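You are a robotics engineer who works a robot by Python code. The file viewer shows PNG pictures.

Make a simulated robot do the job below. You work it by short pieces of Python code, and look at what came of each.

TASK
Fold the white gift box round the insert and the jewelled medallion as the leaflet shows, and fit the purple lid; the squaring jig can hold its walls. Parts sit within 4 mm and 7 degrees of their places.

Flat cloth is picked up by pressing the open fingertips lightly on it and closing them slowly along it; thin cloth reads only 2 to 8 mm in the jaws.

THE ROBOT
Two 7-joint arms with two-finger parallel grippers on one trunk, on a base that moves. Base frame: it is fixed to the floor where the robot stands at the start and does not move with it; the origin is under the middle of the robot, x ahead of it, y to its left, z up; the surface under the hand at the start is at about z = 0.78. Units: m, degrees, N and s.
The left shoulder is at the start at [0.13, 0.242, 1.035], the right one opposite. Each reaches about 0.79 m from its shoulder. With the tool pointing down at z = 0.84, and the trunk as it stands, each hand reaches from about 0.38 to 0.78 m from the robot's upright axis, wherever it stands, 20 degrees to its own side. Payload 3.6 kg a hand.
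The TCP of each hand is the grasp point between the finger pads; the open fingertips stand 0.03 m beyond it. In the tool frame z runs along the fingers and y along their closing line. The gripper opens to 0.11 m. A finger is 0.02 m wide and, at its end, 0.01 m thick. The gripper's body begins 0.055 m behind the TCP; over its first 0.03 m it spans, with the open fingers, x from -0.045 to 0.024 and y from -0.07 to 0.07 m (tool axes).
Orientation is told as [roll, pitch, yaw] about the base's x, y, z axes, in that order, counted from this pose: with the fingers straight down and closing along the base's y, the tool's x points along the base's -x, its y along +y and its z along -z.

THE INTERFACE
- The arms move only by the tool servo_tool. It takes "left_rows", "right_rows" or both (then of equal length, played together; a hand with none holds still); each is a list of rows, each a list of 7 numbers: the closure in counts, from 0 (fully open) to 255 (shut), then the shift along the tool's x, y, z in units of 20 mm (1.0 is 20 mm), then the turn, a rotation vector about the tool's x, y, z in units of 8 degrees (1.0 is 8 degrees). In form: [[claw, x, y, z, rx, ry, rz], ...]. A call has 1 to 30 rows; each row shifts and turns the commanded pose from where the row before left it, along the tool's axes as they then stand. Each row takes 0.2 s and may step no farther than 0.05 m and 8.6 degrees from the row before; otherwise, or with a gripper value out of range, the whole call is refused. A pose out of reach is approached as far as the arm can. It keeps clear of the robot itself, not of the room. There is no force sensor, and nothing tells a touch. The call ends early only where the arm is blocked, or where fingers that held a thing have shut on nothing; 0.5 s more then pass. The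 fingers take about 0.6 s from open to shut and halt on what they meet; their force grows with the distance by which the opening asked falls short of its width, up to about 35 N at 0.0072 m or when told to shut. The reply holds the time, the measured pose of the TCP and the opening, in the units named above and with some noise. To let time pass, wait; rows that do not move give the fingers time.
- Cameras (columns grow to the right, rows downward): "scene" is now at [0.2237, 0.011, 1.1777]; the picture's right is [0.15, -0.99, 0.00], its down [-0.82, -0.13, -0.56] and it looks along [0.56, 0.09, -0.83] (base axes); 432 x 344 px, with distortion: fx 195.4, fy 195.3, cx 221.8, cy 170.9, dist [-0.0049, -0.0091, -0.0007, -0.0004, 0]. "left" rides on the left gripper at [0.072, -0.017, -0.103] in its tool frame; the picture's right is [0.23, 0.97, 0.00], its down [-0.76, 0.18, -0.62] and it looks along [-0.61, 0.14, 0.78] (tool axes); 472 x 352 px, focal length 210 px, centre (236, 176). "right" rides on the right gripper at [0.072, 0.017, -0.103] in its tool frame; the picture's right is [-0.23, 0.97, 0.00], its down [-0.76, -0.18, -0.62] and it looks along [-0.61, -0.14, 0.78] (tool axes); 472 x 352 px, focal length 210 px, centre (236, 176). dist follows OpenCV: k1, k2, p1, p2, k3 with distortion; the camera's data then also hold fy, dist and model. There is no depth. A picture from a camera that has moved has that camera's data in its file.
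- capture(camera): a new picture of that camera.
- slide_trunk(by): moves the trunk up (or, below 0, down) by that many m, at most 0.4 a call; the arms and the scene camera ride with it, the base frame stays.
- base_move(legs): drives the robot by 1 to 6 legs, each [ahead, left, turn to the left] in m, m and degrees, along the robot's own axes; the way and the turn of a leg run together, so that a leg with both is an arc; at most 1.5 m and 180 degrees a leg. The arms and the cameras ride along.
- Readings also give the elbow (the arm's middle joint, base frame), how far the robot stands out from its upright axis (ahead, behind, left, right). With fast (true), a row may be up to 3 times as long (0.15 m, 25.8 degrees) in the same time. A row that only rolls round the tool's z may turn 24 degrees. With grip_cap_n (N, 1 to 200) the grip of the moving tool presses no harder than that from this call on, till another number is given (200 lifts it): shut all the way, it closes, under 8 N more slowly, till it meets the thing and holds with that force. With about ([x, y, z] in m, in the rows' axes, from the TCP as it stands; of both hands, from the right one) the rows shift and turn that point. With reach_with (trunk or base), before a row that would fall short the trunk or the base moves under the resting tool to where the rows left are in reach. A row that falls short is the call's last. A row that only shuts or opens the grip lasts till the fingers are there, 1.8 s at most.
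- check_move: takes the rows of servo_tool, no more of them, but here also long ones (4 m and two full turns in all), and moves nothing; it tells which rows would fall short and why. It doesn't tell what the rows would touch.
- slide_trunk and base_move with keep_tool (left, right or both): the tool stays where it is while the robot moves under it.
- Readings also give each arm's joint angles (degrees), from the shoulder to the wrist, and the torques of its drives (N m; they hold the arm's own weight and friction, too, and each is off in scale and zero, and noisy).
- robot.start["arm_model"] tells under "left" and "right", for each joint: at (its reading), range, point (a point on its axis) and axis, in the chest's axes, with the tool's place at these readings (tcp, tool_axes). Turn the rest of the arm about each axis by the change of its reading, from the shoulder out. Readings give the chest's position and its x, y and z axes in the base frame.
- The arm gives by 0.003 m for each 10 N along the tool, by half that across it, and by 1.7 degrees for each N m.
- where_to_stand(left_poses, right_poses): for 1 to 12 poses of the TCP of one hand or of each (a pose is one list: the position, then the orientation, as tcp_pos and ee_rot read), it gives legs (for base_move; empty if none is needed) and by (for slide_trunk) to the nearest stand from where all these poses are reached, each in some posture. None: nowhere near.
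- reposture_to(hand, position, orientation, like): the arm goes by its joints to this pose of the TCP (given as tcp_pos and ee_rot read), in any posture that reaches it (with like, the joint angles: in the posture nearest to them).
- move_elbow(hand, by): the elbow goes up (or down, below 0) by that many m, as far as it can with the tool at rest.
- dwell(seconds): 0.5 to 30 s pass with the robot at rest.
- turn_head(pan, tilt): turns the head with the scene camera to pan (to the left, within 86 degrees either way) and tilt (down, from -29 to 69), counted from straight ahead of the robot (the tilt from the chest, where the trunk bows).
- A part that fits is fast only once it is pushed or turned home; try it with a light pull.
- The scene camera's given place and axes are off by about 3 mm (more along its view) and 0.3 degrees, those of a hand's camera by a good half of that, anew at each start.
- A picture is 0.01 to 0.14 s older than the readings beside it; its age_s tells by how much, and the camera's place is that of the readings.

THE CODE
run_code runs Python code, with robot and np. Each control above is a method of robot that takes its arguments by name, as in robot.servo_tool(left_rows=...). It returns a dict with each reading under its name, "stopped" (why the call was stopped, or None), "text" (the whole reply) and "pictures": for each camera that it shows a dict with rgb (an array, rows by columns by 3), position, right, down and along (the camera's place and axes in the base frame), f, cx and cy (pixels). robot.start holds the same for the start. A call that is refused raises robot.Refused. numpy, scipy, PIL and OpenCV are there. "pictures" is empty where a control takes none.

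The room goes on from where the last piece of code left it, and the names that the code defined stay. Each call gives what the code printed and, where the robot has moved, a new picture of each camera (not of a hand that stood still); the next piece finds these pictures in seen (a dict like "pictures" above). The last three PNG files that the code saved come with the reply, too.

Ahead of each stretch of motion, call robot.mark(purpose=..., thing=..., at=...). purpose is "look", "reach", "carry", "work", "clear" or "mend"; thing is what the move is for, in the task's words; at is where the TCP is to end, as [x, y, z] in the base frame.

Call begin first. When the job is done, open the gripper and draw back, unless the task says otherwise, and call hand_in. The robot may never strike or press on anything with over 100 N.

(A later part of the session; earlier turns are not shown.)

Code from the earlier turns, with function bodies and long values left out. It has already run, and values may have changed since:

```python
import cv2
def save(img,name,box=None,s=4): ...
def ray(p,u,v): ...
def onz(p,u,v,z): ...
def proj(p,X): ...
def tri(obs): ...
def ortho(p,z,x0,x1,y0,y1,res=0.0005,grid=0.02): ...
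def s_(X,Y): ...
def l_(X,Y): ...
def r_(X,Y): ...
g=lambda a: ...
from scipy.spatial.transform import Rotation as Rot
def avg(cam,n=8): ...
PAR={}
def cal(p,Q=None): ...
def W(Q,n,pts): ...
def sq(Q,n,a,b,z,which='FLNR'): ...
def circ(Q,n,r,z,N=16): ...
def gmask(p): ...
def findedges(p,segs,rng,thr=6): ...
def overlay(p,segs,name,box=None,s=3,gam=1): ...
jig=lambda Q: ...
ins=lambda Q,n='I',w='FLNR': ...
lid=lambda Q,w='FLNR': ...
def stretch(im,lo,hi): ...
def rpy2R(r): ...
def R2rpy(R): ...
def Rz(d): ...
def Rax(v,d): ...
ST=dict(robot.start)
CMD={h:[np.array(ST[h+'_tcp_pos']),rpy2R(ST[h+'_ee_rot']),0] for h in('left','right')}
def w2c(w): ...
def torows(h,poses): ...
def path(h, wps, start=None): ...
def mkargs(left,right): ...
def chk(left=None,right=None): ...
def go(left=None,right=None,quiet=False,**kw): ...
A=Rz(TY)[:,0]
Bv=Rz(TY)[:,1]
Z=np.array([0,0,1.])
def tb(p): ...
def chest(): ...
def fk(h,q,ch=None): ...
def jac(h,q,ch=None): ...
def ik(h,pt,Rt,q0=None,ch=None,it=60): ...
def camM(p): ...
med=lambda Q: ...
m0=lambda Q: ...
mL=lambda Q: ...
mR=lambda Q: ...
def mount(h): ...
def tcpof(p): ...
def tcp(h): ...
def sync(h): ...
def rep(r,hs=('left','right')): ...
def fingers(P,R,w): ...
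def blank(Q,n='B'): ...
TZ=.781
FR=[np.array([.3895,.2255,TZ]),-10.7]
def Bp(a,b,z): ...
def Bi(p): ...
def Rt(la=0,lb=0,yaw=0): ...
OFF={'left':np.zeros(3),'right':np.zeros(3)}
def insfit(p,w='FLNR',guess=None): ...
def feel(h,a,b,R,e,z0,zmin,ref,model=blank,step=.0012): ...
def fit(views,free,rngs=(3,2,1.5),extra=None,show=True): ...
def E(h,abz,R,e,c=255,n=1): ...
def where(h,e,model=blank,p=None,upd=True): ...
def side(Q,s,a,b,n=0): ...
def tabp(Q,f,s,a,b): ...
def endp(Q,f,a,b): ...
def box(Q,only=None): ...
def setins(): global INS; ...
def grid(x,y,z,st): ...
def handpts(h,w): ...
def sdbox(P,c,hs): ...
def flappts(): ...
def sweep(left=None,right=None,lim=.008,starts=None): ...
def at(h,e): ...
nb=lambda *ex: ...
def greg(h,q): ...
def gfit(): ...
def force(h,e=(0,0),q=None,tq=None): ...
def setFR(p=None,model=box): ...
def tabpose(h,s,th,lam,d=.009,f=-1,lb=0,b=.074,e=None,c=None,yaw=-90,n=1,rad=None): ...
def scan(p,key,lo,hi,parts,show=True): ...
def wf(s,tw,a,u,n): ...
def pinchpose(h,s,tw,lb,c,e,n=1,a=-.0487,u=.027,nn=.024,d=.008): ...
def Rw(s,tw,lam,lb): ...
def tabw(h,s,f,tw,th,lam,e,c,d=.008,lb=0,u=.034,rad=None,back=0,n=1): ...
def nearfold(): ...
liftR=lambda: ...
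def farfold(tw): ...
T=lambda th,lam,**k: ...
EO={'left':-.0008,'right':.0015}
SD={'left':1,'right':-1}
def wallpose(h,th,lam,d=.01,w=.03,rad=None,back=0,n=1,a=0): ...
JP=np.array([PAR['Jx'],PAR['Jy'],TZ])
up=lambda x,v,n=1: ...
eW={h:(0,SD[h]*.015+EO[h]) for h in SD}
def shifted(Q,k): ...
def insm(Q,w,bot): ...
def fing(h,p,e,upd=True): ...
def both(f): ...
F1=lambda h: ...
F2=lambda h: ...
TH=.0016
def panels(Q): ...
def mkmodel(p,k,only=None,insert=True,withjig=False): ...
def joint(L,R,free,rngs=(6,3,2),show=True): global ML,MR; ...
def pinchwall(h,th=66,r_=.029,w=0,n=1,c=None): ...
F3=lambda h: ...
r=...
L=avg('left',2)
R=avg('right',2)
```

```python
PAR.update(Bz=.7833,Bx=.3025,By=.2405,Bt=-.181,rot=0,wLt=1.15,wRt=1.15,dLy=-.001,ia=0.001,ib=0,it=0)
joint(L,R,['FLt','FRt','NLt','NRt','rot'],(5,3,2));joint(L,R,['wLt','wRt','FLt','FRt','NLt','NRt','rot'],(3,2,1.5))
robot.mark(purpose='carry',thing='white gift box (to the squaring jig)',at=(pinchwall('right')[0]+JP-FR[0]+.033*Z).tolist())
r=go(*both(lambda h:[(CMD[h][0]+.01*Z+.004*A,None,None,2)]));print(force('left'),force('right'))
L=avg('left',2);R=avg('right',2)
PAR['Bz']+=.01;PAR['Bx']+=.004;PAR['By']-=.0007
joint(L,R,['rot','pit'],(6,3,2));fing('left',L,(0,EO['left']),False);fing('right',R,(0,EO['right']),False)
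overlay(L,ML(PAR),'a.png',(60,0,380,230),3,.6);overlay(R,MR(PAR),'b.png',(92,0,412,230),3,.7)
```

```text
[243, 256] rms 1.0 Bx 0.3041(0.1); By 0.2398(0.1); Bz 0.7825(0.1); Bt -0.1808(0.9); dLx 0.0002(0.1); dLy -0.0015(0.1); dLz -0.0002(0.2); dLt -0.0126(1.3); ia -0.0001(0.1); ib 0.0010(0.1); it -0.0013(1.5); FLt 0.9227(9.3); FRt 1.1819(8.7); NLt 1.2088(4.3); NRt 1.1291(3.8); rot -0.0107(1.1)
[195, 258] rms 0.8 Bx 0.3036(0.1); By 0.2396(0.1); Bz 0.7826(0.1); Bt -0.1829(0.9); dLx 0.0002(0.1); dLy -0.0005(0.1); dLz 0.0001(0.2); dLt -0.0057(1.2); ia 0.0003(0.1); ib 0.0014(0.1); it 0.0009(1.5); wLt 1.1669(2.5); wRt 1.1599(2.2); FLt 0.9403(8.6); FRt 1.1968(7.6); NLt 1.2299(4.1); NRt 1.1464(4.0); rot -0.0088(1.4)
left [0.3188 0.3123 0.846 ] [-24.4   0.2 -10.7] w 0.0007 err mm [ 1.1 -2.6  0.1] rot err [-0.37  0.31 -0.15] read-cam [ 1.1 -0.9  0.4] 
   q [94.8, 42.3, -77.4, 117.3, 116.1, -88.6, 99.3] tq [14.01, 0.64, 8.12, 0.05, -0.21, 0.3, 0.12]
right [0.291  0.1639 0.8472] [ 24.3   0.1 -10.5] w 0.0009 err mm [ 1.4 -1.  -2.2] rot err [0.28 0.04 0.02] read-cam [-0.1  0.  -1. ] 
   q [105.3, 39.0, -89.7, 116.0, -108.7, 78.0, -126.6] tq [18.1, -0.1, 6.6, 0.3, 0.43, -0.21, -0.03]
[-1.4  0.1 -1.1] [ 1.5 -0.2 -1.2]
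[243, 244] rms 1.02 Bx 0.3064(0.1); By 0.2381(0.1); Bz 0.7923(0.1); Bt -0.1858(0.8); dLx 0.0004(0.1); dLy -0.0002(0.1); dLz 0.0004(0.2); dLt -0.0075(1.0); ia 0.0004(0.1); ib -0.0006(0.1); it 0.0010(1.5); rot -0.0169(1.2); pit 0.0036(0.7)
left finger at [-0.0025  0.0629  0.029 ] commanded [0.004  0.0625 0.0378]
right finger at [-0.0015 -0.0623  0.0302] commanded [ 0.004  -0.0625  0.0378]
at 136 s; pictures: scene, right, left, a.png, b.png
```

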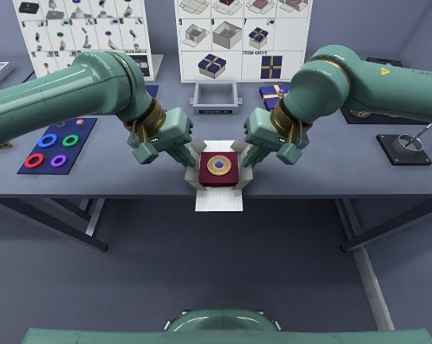

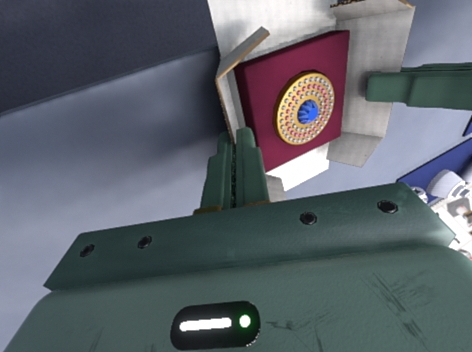

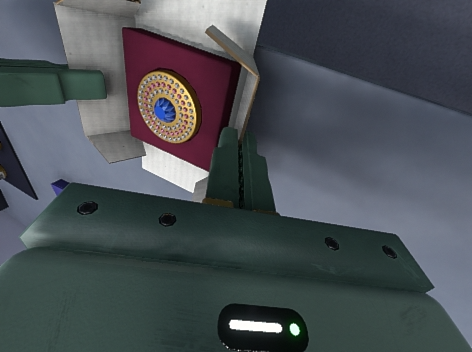

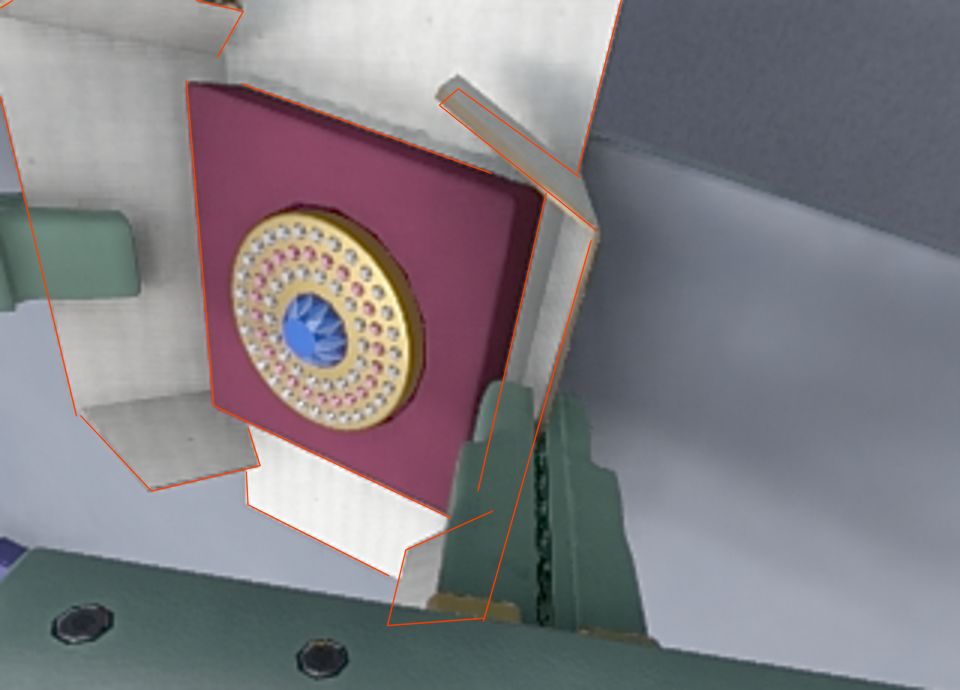

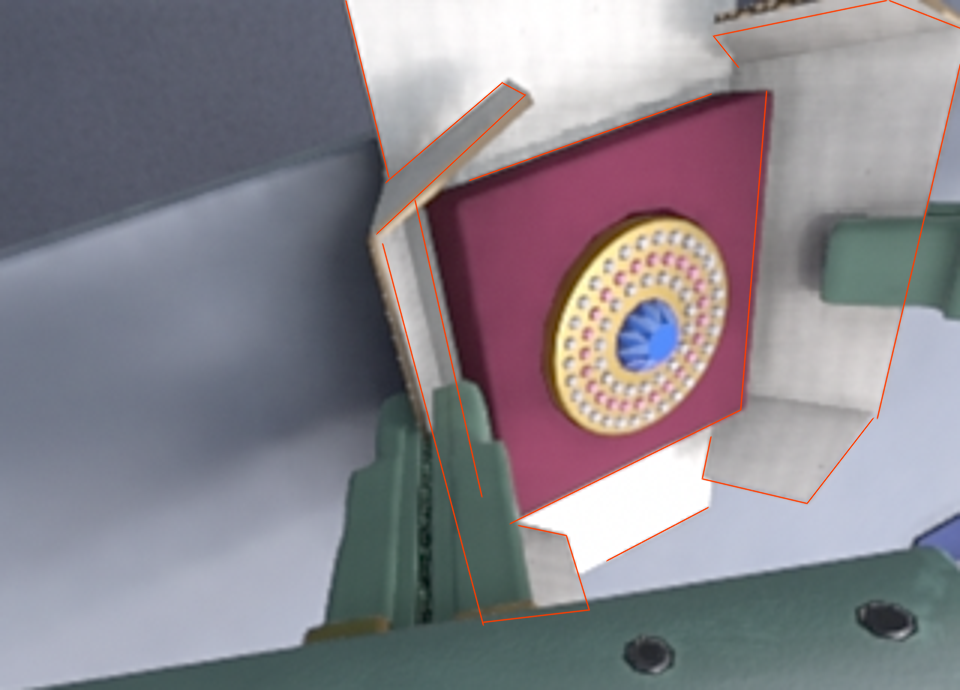

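```python
LC,RC=avg('left'),avg('right');PC=dict(PAR)
mv=lambda h:[(CMD[h][0]+.022*Z+.018*A+.002*Bv,None,None,2),(CMD[h][0]+.036*Z+.09*A+.009*Bv,None,None,4),(CMD[h][0]+.036*Z+.103*A+.0106*Bv,None,None,2)]
pl,pr=both(mv);t=robot.check_move(**mkargs(pl,pr)[1])['text'];print(t)
if 'every row' in t:
    r=go(pl,pr);print(force('left'),force('right'))
    S=avg('scene',2);overlay(S,None,'a.png',(140,60,300,200),6,.7)
    L=avg('left',2);R=avg('right',2)
    save(np.hstack([np.vstack([g(x['rgb'])[0:210,90:330] for x in(LC,L)]),np.vstack([x['rgb'][0:210,170:410] for x in(RC,R)])]),'b.png',s=2.5)
```

```text
every row is in reach
left [0.4215 0.3051 0.8813] [-24.5   0.2 -10.6] w 0.0007 err mm [ 0.6 -0.9 -0.6] rot err [-0.48  0.29 -0.06] read-cam [ 0.8 -1.6  0.7] 
   q [100.1, 34.5, -75.0, 91.5, 126.4, -96.1, 85.2] tq [16.27, 0.92, 7.61, 0.16, -0.06, 0.0, 0.02]
right [0.3939 0.156  0.8839] [ 24.5   0.2 -10.3] w 0.0009 err mm [ 1.2 -0.  -1.4] rot err [0.48 0.11 0.18] read-cam [ 0.6  0.9 -2.1] 
   q [109.6, 28.4, -88.7, 88.3, -100.1, 84.5, -146.9] tq [22.67, 0.21, 6.69, -1.32, 0.03, -0.01, -0.03]
[-0.1 -1.3  0.1] [-0.1  2.2 -1. ]
at 138 s; pictures: scene, right, left, a.png, b.png
```

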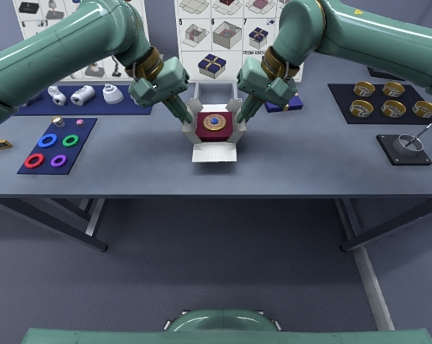

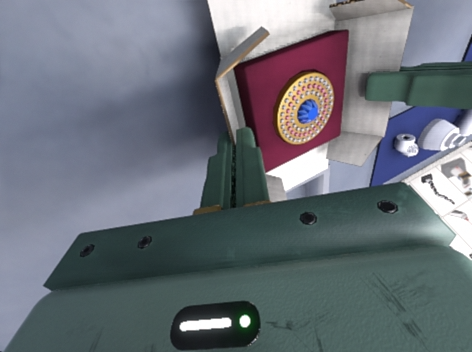

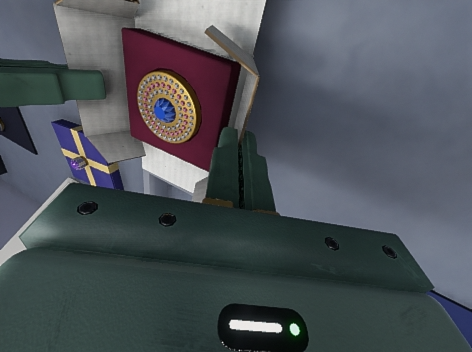

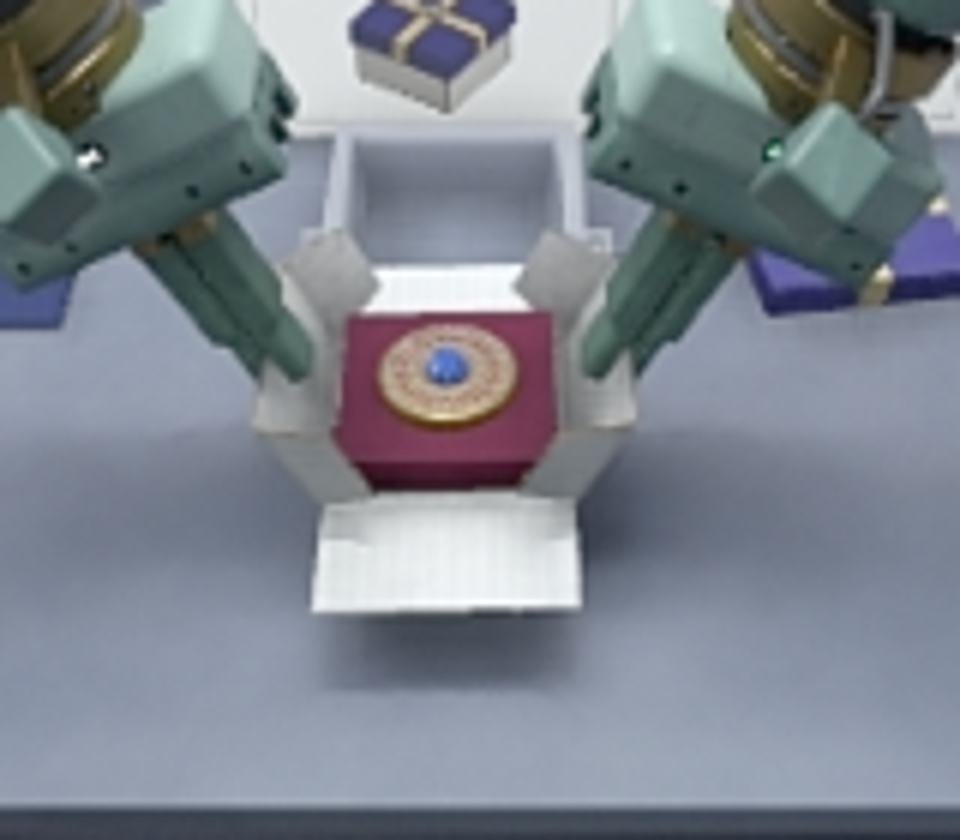

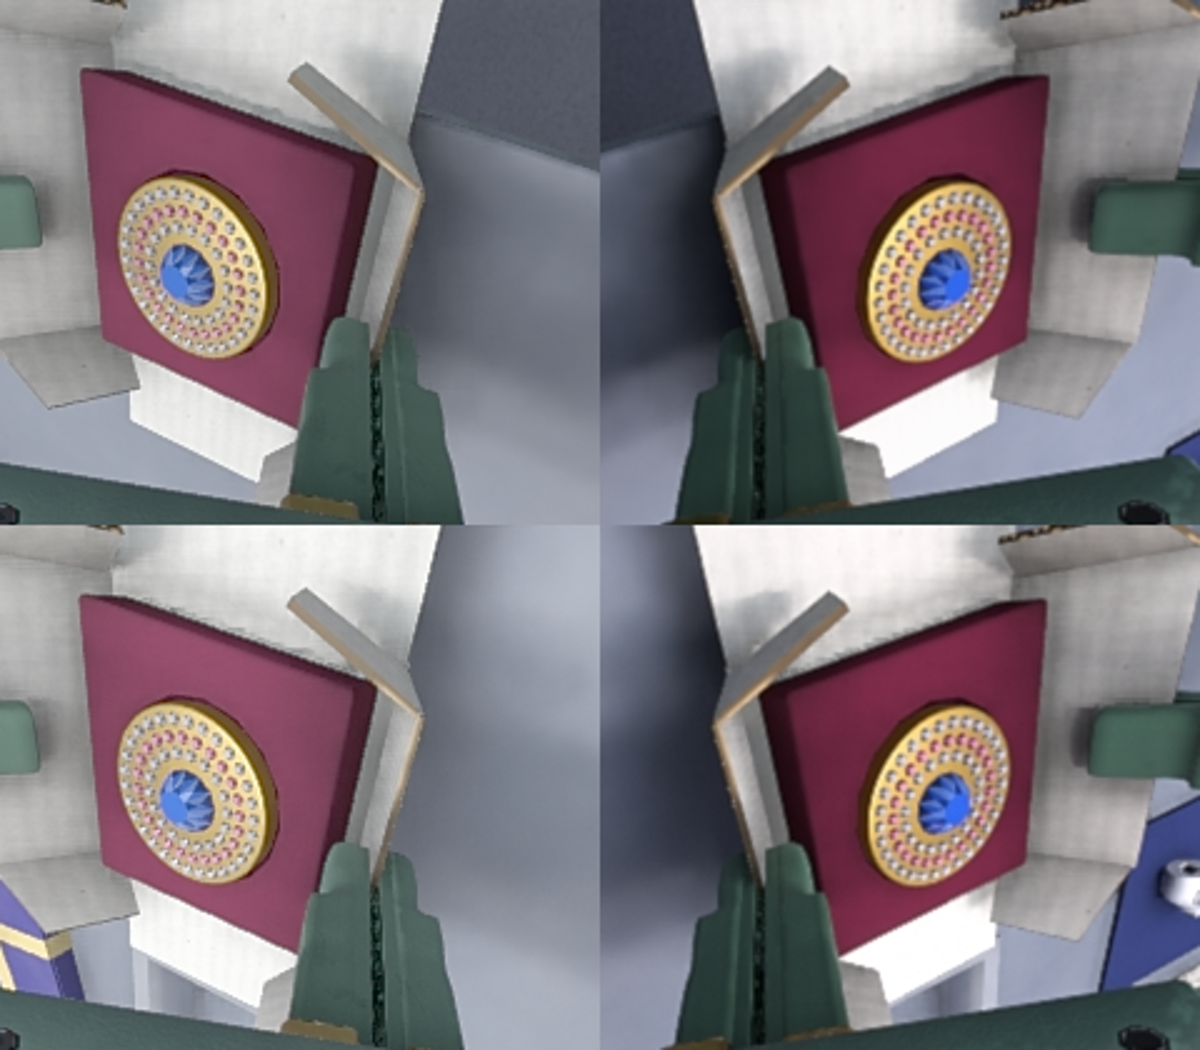

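```python
import inspect
S=avg('scene',4);L=avg('left',4);R_=avg('right',4)
from PIL import Image
for n,p in(('s',S),('l',L),('r',R_)):
    Image.fromarray(np.uint8(np.clip(p['rgb'],0,255))).resize((p['rgb'].shape[1]*2,p['rgb'].shape[0]*2),Image.BICUBIC).save(n+'.png')
```

```text
at 138 s; pictures: s.png, l.png, r.png
```

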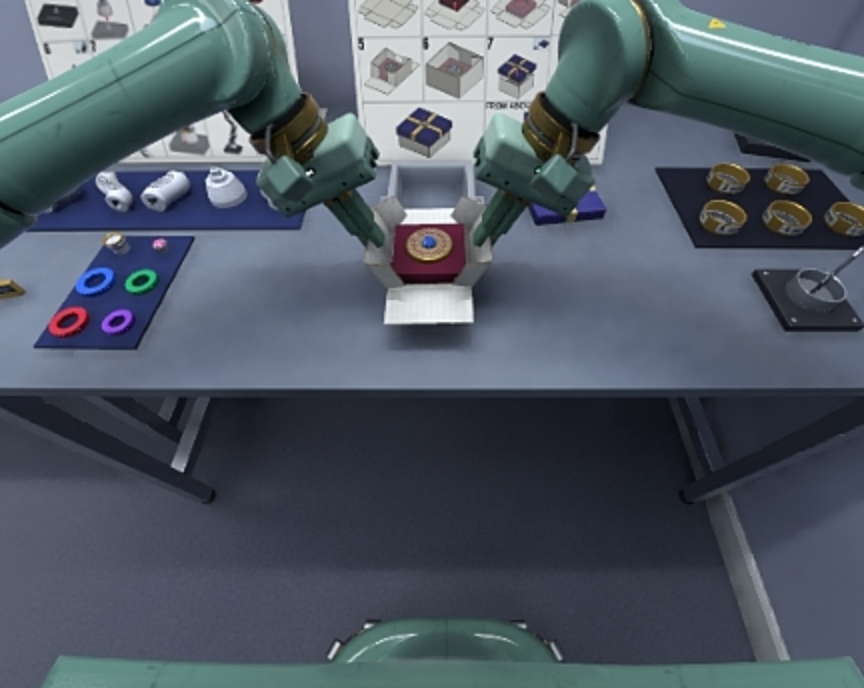

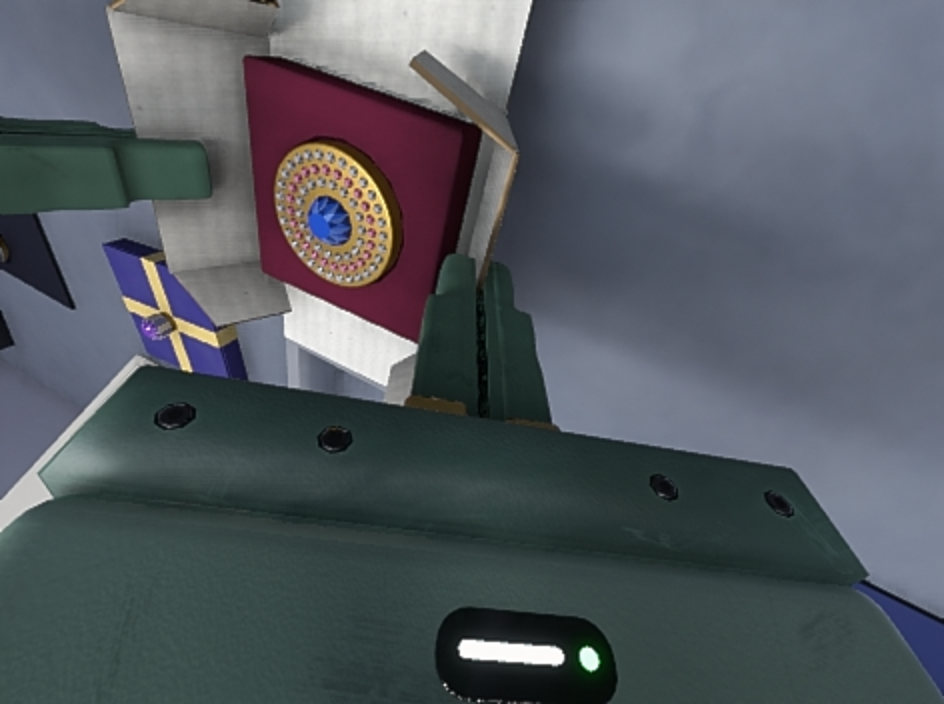

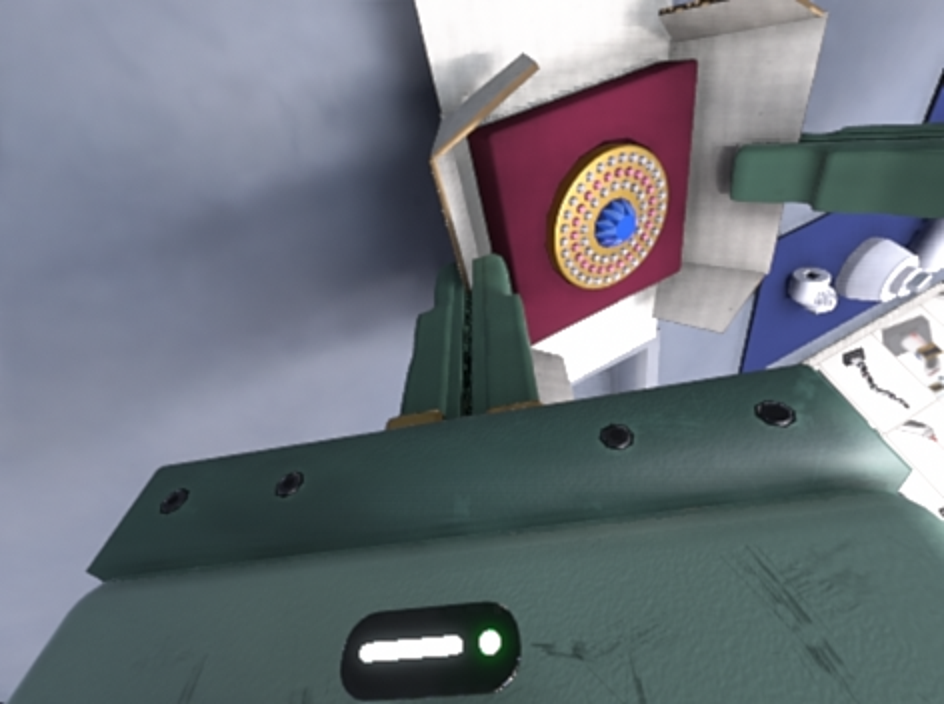

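```python
print({k:v for k,v in ST.items() if k not in('text','pictures') and 'joint' not in k})
robot.mark(purpose='carry',thing='white gift box to the squaring jig',at=list(map(float,CMD['left'][0]+A*.174)))
r=robot.base_move(legs=[[0.172,0,0]]);ST.update(r);print(r['text'])
sync('left');sync('right')
S=avg('scene',6);L=avg('left',6);R_=avg('right',6)
overlay(S,jig(PAR),'s.png',(130,70,310,230),5);overlay(L,jig(PAR),'l.png',(0,0,330,240),3);overlay(R_,jig(PAR),'r.png',(142,0,472,240),3)
print(tcpof(L)[0],tcpof(R_)[0])
```

```text
{'stopped': None, 'time': 138.2, 'left_tcp_pos': [0.4223, 0.3035, 0.882], 'left_ee_rot': [-24.5, 0.1, -10.5], 'left_width': 0.0007, 'left_elbow': [0.2962, 0.6306, 1.0065], 'right_tcp_pos': [0.3945, 0.1569, 0.8818], 'right_ee_rot': [24.5, 0.0, -10.5], 'right_width': 0.0009, 'right_elbow': [0.1691, -0.1201, 1.0464], 'trunk travel left (down, up)': [-0.154, 0.609], 'robot x, y, heading': [-0.1741, 0.3167, -10.7], 'stands out': [0.645, 0.326, 0.468, 0.429], 'chest position': [-0.0616, 0.2965, 1.0402], 'chest axes': [[0.9342, -0.1802, -0.3078], [0.1894, 0.9819, 0.0], [0.3022, -0.0583, 0.9514]], 'head pan, tilt': [0.1, 56.0], 'arm_model': {'left': {'at': [134.34, 53.43, -91.46, 106.98, 158.95, -131.06, 103.73], 'range': [[-66.0, 170.0], [-23.0, 147.0], [-147.0, 147.0], [2.0, 144.0], [-164.0, 164.0], [-164.0, 164.0], [-172.0, 172.0]], 'point': [[0.0192, 0.1736, 0.0001], [0.0192, 0.2416, 0.0001], [0.0591, 0.3168, 0.0391], [0.1693, 0.4748, 0.146], [0.2269, 0.4181, 0.1989], [0.3134, 0.2606, 0.2768], [0.3303, 0.2605, 0.2245]], 'axis': [[0.0, -1.0, -0.0001], [-0.6994, -0.0001, 0.7147], [-0.4258, -0.8031, -0.4168], [0.6845, 0.0153, -0.7288], [-0.4415, 0.8042, -0.3978], [-0.9545, 0.2051, 0.2166], [-0.3081, 0.0002, 0.9514]], 'slides': [False, False, False,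 False, False, False, False], 'tcp': [0.3719, 0.2605, 0.0961], 'tool_axes': [[-0.9514, -0.0007, -0.308], [-0.0006, 1.0, -0.0004], [0.3081, -0.0002, -0.9514]]}, 'right': {'at': [141.41, 33.05, -98.14, 110.33, -95.82, 110.19, -140.26], 'range': [[-66.0, 170.0], [-23.0, 147.0], [-147.0, 147.0], [2.0, 144.0], [-164.0, 164.0], [-164.0, 164.0], [-172.0, 172.0]], 'point': [[0.0192, -0.1737, 0.0001], [0.0192, -0.2418, 0.0001], [0.0681, -0.2928, 0.0614], [0.1952, -0.3878, 0.2143], [0.236, -0.3051, 0.2435], [0.2825, -0.1156, 0.2603], [0.2994, -0.1156, 0.2079]], 'axis': [[0.0, -1.0, -0.0001], [0.7821, 0.0001, -0.6232], [0.5224, -0.5454, 0.6555], [-0.7261, 0.1186, 0.6773], [0.2378, 0.9675, 0.0855], [-0.3731, 0.6658, -0.6462], [0.3072, -0.0003, -0.9517]], 'slides': [False, False, False, False, False, False, False], 'tcp': [0.3409, -0.1157, 0.0795], 'tool_axes': [[-0.9517, 0.0, -0.3072], [0.0001, 1.0, -0.0003], [0.3072, -0.0003, -0.9517]]}}}
time: 141.8
left_tcp_pos: [0.5945, 0.2711, 0.8807]
left_ee_rot: [-24.5, 0.1, -10.5]
left_width: 0.0007
left_joint angles: [100.1, 34.4, -75.1, 91.4, 126.4, -96.1, 85.2]
left_joint torques: [16.53, 1.05, 7.48, 0.52, -0.02, 0.06, 0.09]
left_elbow: [0.4684, 0.5947, 1.0059]
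right_tcp_pos: [0.5675, 0.1229, 0.882]
right_ee_rot: [24.3, -0.1, -10.4]
right_width: 0.0009
right_joint angles: [109.7, 28.5, -88.7, 88.3, -100.2, 84.5, -146.9]
right_joint torques: [21.92, 0.2, 6.81, -1.2, 0.18, 0.0, -0.04]
right_elbow: [0.3388, -0.1535, 1.0449]
trunk travel left (down, up): [-0.154, 0.609]
robot x, y, heading: [-0.004, 0.2879, -11.0]
stands out: [0.646, 0.313, 0.467, 0.429]
chest position: [0.109, 0.2629, 1.0401]
chest axes: [[0.934, -0.1801, -0.3086], [0.1894, 0.9819, 0.0], [0.3031, -0.0584, 0.9512]]
head pan, tilt: [0.1, 56.0]
[0.5932 0.2704 0.8806] [0.5666 0.1226 0.884 ]
at 142 s; pictures: scene, right, left, s.png, l.png, r.png
```

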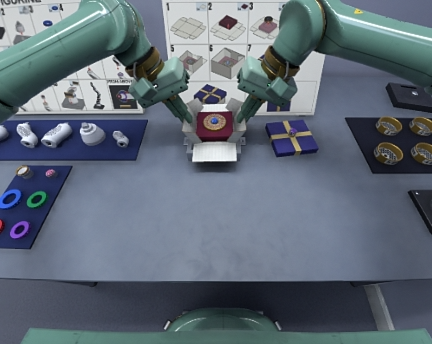

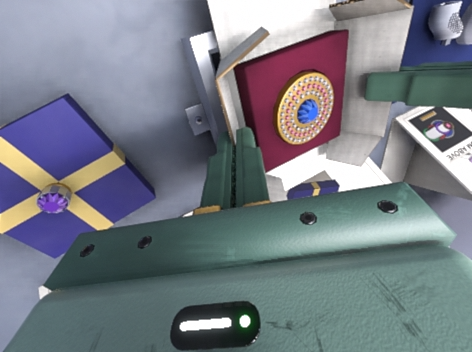

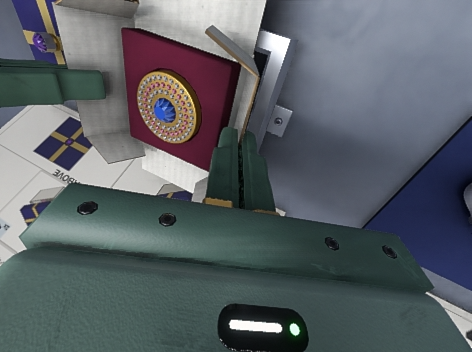

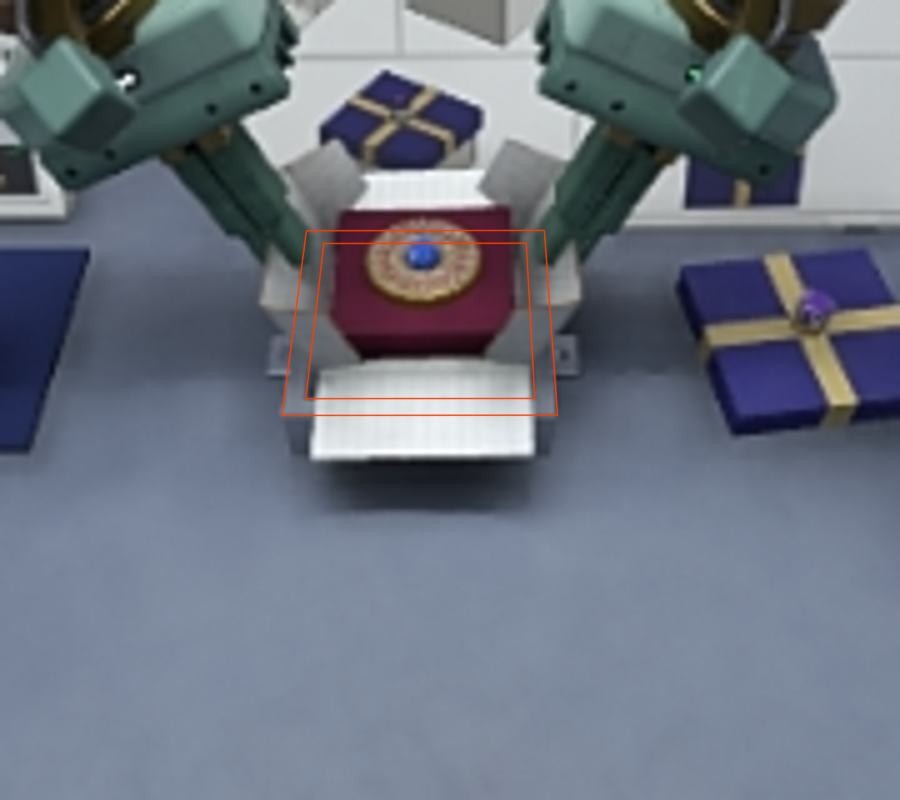

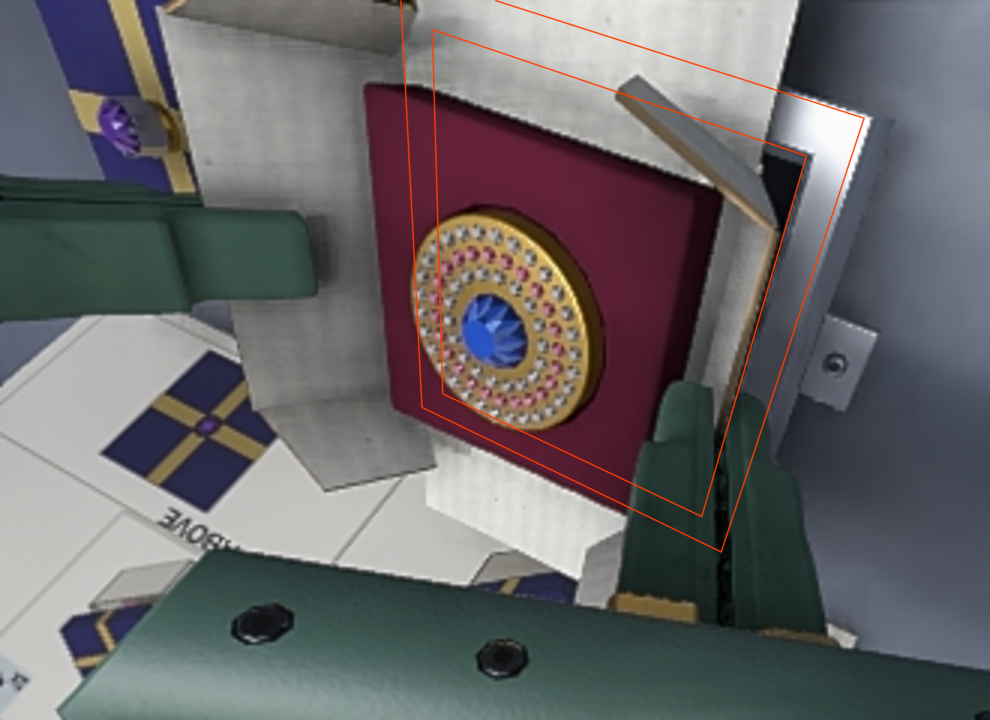

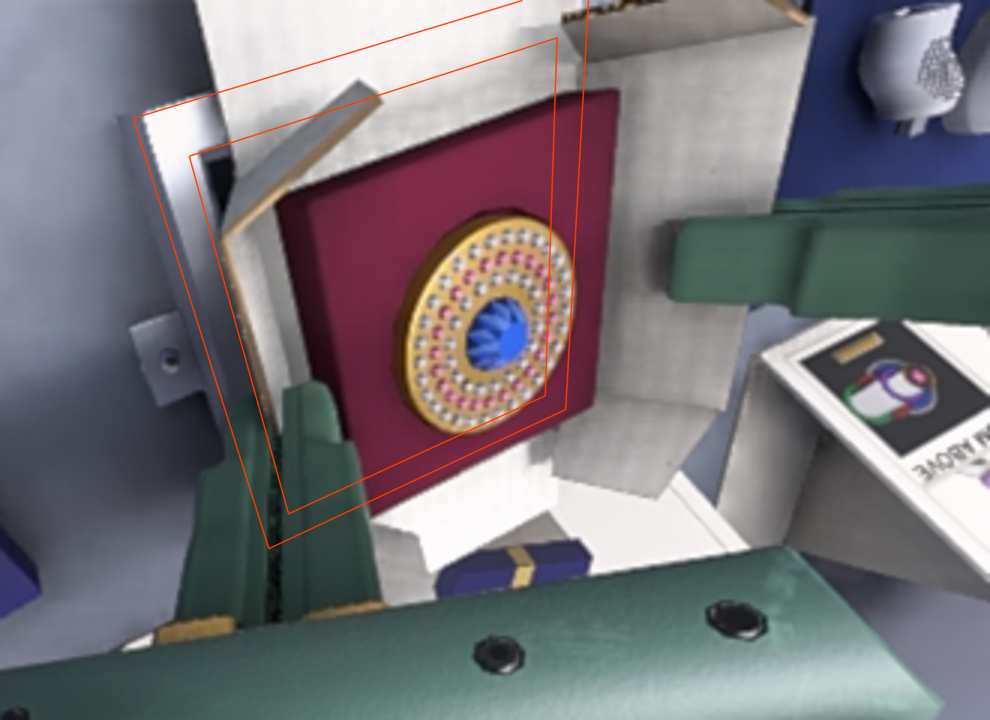

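```python
PAR0=dict(PAR)
PAR.update(Bx=.5825,By=.1965,Bz=.828,Bt=np.radians(-10.6),rot=0,pit=0)
for k in 'xyzt':PAR['dL'+k]=0;PAR['dR'+k]=0
res={}
for p,k in((L,'dL'),(R_,'dR')):
    for rg in((8,5,3),(4,2),(2,1.5)):
        M_=mkmodel(p,k);fit([(p,M_)],['Bx','By','Bz','Bt','rot','pit','ia','ib','it','wLt','wRt','FLt','FRt','NLt','NRt'],rg,show=rg[0]==2)
    res[k]=dict(PAR)
    overlay(p,M_(PAR),k+'.png',(0,0,330,240) if k=='dL' else (142,0,472,240),3)
```

```text
[245] rms 0.78 Bx 0.5808(0.1); By 0.1961(0.2); Bz 0.8282(0.1); Bt -0.1916(1.7); rot -0.0193(2.4); pit 0.0057(1.0); ia 0.0008(0.1); ib -0.0006(0.2); it 0.0050(2.6); wLt 1.1758(3.5); wRt 1.1663(9.6); FLt 0.9343(13.7); FRt 1.1770(13.9); NLt 1.2327(5.4); NRt 1.1467(14.7)
[244] rms 0.63 Bx 0.5813(0.1); By 0.1969(0.1); Bz 0.8293(0.1); Bt -0.1794(1.3); rot -0.0272(2.1); pit 0.0078(1.0); ia 0.0007(0.1); ib 0.0014(0.1); it -0.0007(2.0); wLt 1.2011(7.3); wRt 1.1354(2.8); FLt 0.9721(17.9); FRt 1.2255(10.4); NLt 1.1640(5.2); NRt 1.2166(5.0)
at 142 s; pictures: dL.png, dR.png
```

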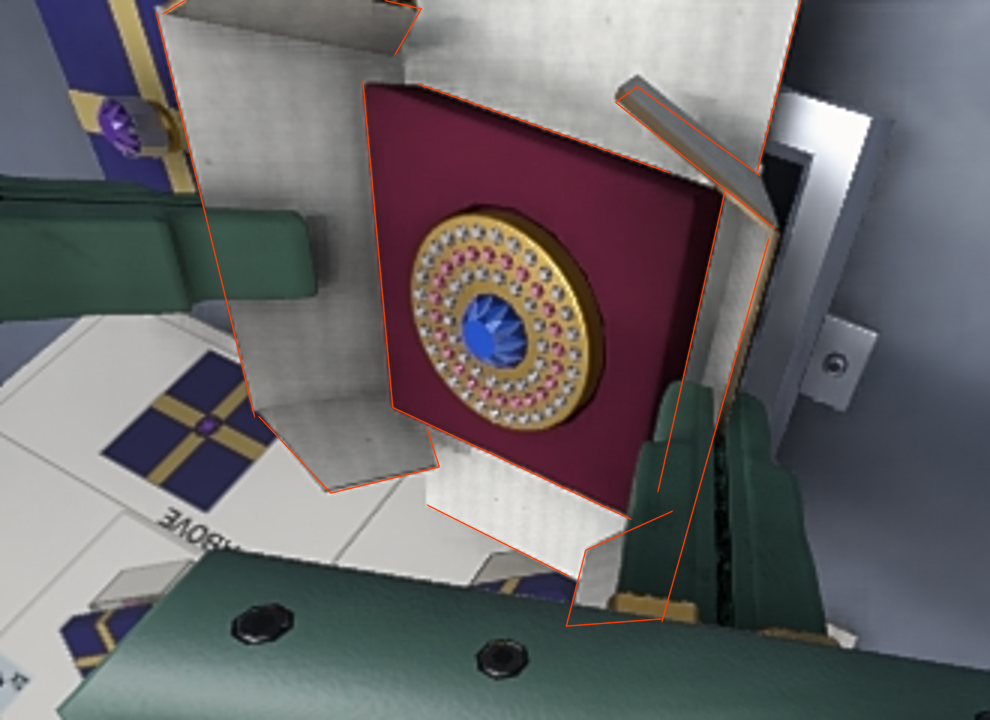

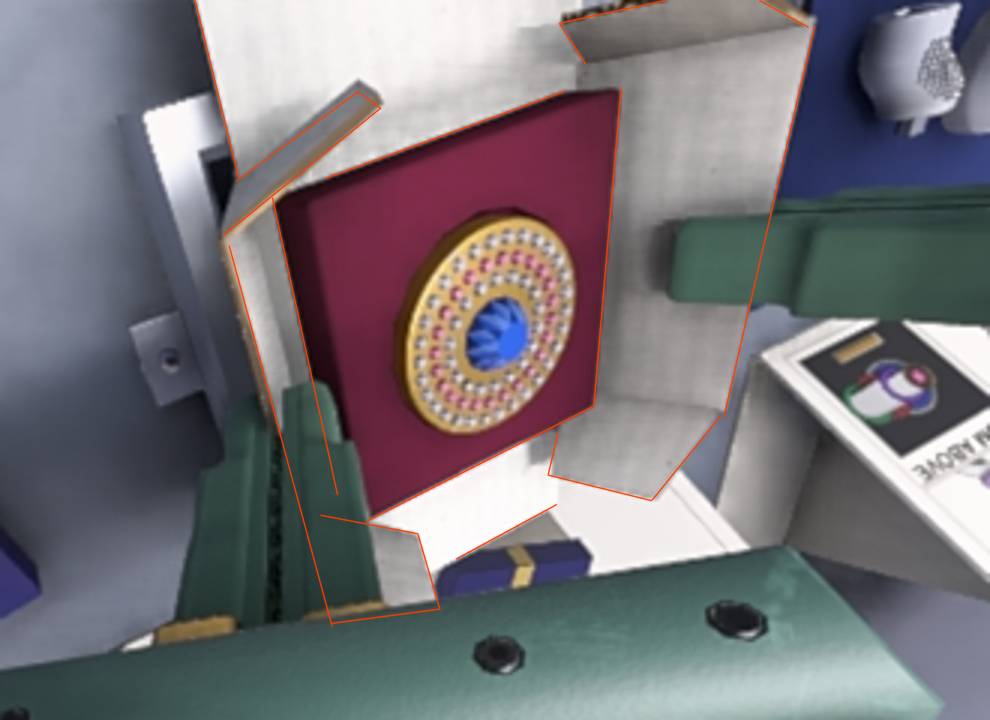

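```python
def jcorner(s):
    def f(Q):
        o,i,z=Q['Jo'],Q['Ji'],Q['Jz']
        return W(Q,'J',[[[-o,s*o,z],[-.005,s*o,z]],[[-o,s*o,z],[-o,s*.052,z]],[[-i,s*i,z],[-.036,s*i,z]],[[-i,s*i,z],[-i,s*.047,z]]])
    return f
J0={k:PAR[k] for k in('Jx','Jy','Jz','Jt')}
for p,k,s in((L,'dL',1),(R_,'dR',-1)):
    PAR.update(J0);fit([(p,jcorner(s))],['Jx','Jy'],(5,3,2))
    d=np.array([PAR['Jx']-res[k]['Bx'],PAR['Jy']-res[k]['By'],0]);print(k,'jig-box a,b',d@A,d@Bv)
    o=PAR['Jo'];ex=W(PAR,'J',[[[-o,s*o,TZ],[o,s*o,TZ]],[[-o,s*o,TZ],[-o,s*o,PAR['Jz']]]])
    overlay(p,np.concatenate([jcorner(s)(PAR),ex]),k+'.png',(220,10,320,160) if s>0 else (160,10,260,160),6)
PAR.update(J0)
PAR.update({k:(res['dL'][k]+res['dR'][k])/2 for k in res['dL']})
overlay(S,np.concatenate([mkmodel(S,'dS')(PAR),jig(PAR)]),'s.png',(170,85,260,175),10)
```

```text
[37] rms 0.71 Jx 0.5819(0.1); Jy 0.1984(0.1)
dL jig-box a,b 0.000630021384962487 0.002488533814193502
[36] rms 0.62 Jx 0.5822(0.1); Jy 0.1993(0.1)
dR jig-box a,b 0.0004046862787041973 0.0024908984964464006
at 142 s; pictures: dL.png, dR.png, s.png
```

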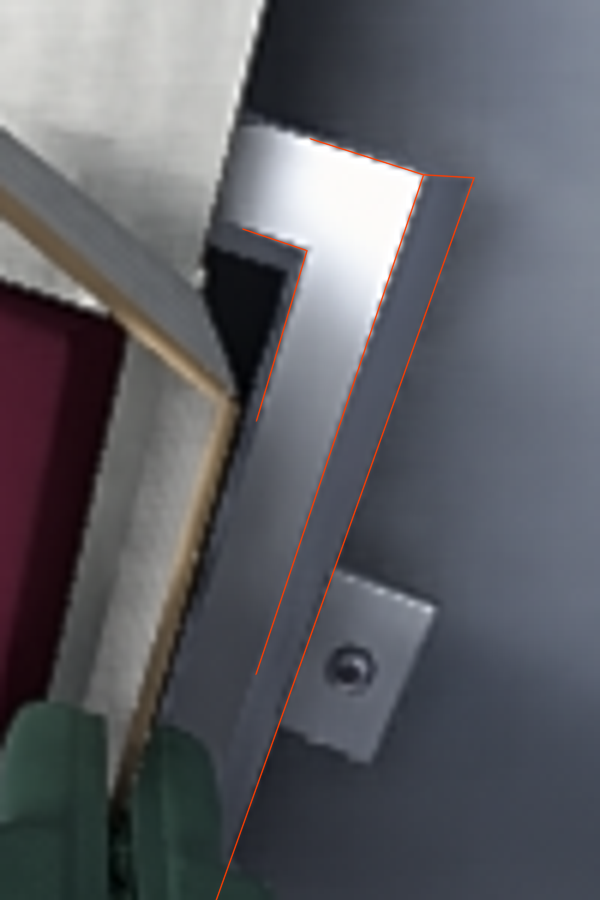

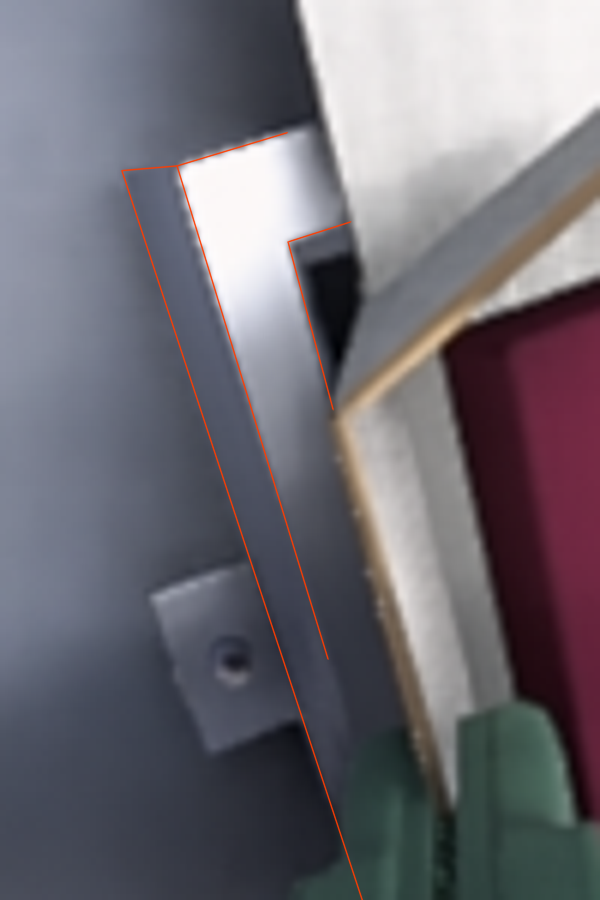

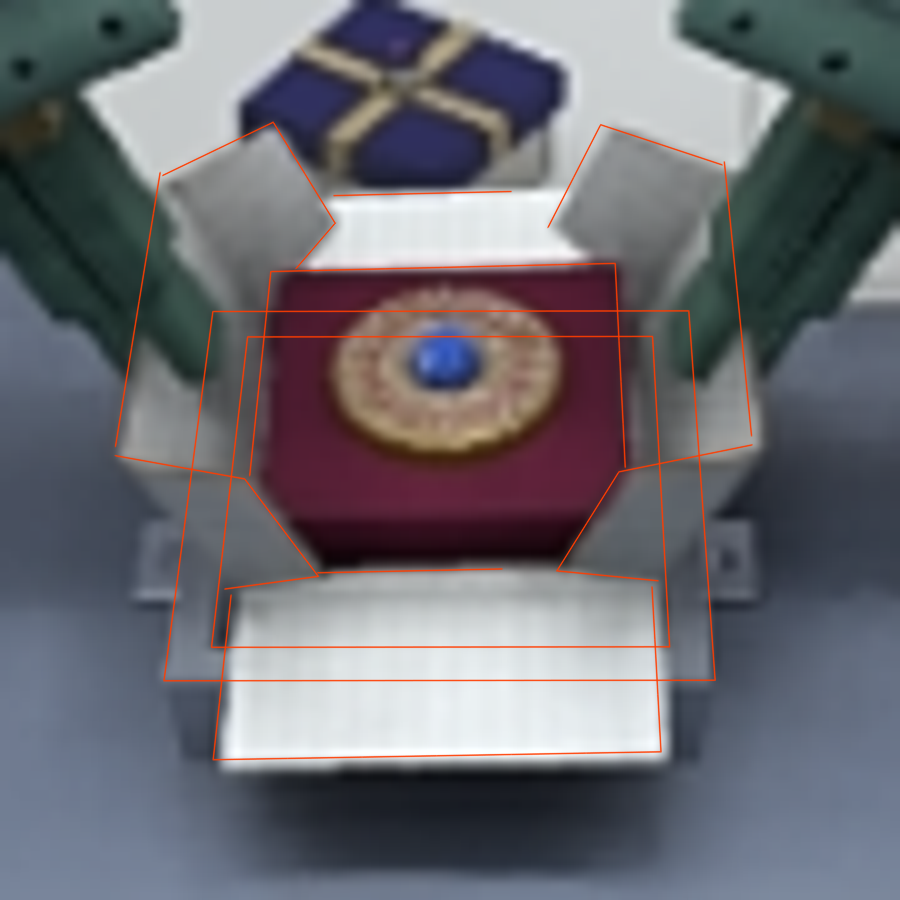

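```python
PAR.update(Jx=.5820,Jy=.1988)
FR[0]=np.array([PAR['Jx'],PAR['Jy'],TZ]);FR[1]=np.degrees(PAR['Jt'])
dz={'left':-.0126,'right':-.0146}
lp,rp=both(lambda h:[(CMD[h][0]+A*.0005+Bv*.0025+Z*dz[h]*.6,None,255,2),(CMD[h][0]+A*.0005+Bv*.0025+Z*dz[h],None,255,2)])
print(force('left'),force('right'))
robot.mark(purpose='carry',thing='white gift box onto the squaring jig',at=list(map(float,lp[-1][0])))
go(lp,rp)
print(force('left'),force('right'))
def meas(L,R_,dBz=0):
    out={}
    J0={k:PAR[k] for k in('Jx','Jy','Jz','Jt')}
    for p,k,s in((L,'dL',1),(R_,'dR',-1)):
        for rg in((6,4,3),(3,2),(2,1.5)):
            M_=mkmodel(p,k);fit([(p,M_)],['Bx','By','Bz','Bt','rot','pit','ia','ib','it','wLt','wRt','FLt','FRt','NLt','NRt','wFt','wNt'],rg,show=rg[0]==2)
        fit([(p,jcorner(s))],['Jx','Jy'],(5,3,2))
        d=np.array([PAR['Jx']-PAR['Bx'],PAR['Jy']-PAR['By'],0]);print(k,'jig-box a,b',d@A,d@Bv)
        overlay(p,np.concatenate([M_(PAR),jcorner(s)(PAR)]),k+'.png',(0,0,330,240) if k=='dL' else (142,0,472,240),3)
        out[k]=dict(PAR);PAR.update(J0)
    return out
L=avg('left',6);R_=avg('right',6)
PAR.update(Bx=.582,By=.1988,Bz=.8152,rot=0)
res=meas(L,R_)
```

```text
[ 0.2 -1.   0.2] [ 0.3  1.6 -0.9]
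left [0.5939 0.2723 0.8691] [-24.4   0.1 -10.6] w 0.0007 err mm [-0.2 -0.5  1.2] rot err [ 0.01 -0.14 -0.02] read-cam [1.3 0.9 0.9] 
   q [98.6, 34.6, -75.1, 91.2, 125.0, -95.1, 84.0] tq [14.77, 1.29, 6.82, 1.22, 0.0, 0.24, 0.11]
right [0.5658 0.1247 0.8689] [ 24.4   0.  -10.5] w 0.0009 err mm [-1.7 -0.2 -0.5] rot err [-0.02 -0.08 -0.09] read-cam [ 2.3  0.1 -0.4] 
   q [108.2, 28.1, -89.2, 88.0, -100.9, 83.0, -146.4] tq [20.18, 0.04, 6.3, -0.33, 0.38, -0.03, -0.02]
[-0.   0.9  2.6] [ 0.9 -0.3  1.4]
[251] rms 0.69 Bx 0.5815(0.2); By 0.2000(0.2); Bz 0.8157(0.1); Bt -0.2012(2.3); rot -0.0041(2.1); pit 0.0071(1.2); ia 0.0013(0.2); ib -0.0024(0.2); it 0.0115(2.8); wLt 1.1975(4.7); wRt 1.1338(8.6); FLt 0.9629(13.3); FRt 1.1584(17.8); NLt 1.2420(4.7); NRt 1.1590(13.9); wFt 0.0323(6.2); wNt 0.3571(27.5)
[39] rms 0.81 Jx 0.5817(0.1); Jy 0.1982(0.1)
dL jig-box a,b 0.0006106785649134469 -0.0017532880520402456
[249] rms 0.67 Bx 0.5803(0.2); By 0.1982(0.2); Bz 0.8156(0.1); Bt -0.1786(2.0); rot -0.0015(2.2); pit 0.0096(1.4); ia 0.0010(0.2); ib 0.0021(0.2); it -0.0029(2.4); wLt 1.1376(10.1); wRt 1.1797(4.2); FLt 0.8926(28.9); FRt 1.2292(12.1); NLt 1.1808(13.4); NRt 1.2167(4.9); wFt 0.0374(6.9); wNt 0.1401(23.9)
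[34] rms 0.59 Jx 0.5807(0.1); Jy 0.1991(0.1)
dR jig-box a,b 0.0002042881707302096 0.001001876788186792
at 143 s; pictures: scene, right, left, dL.png, dR.png
```

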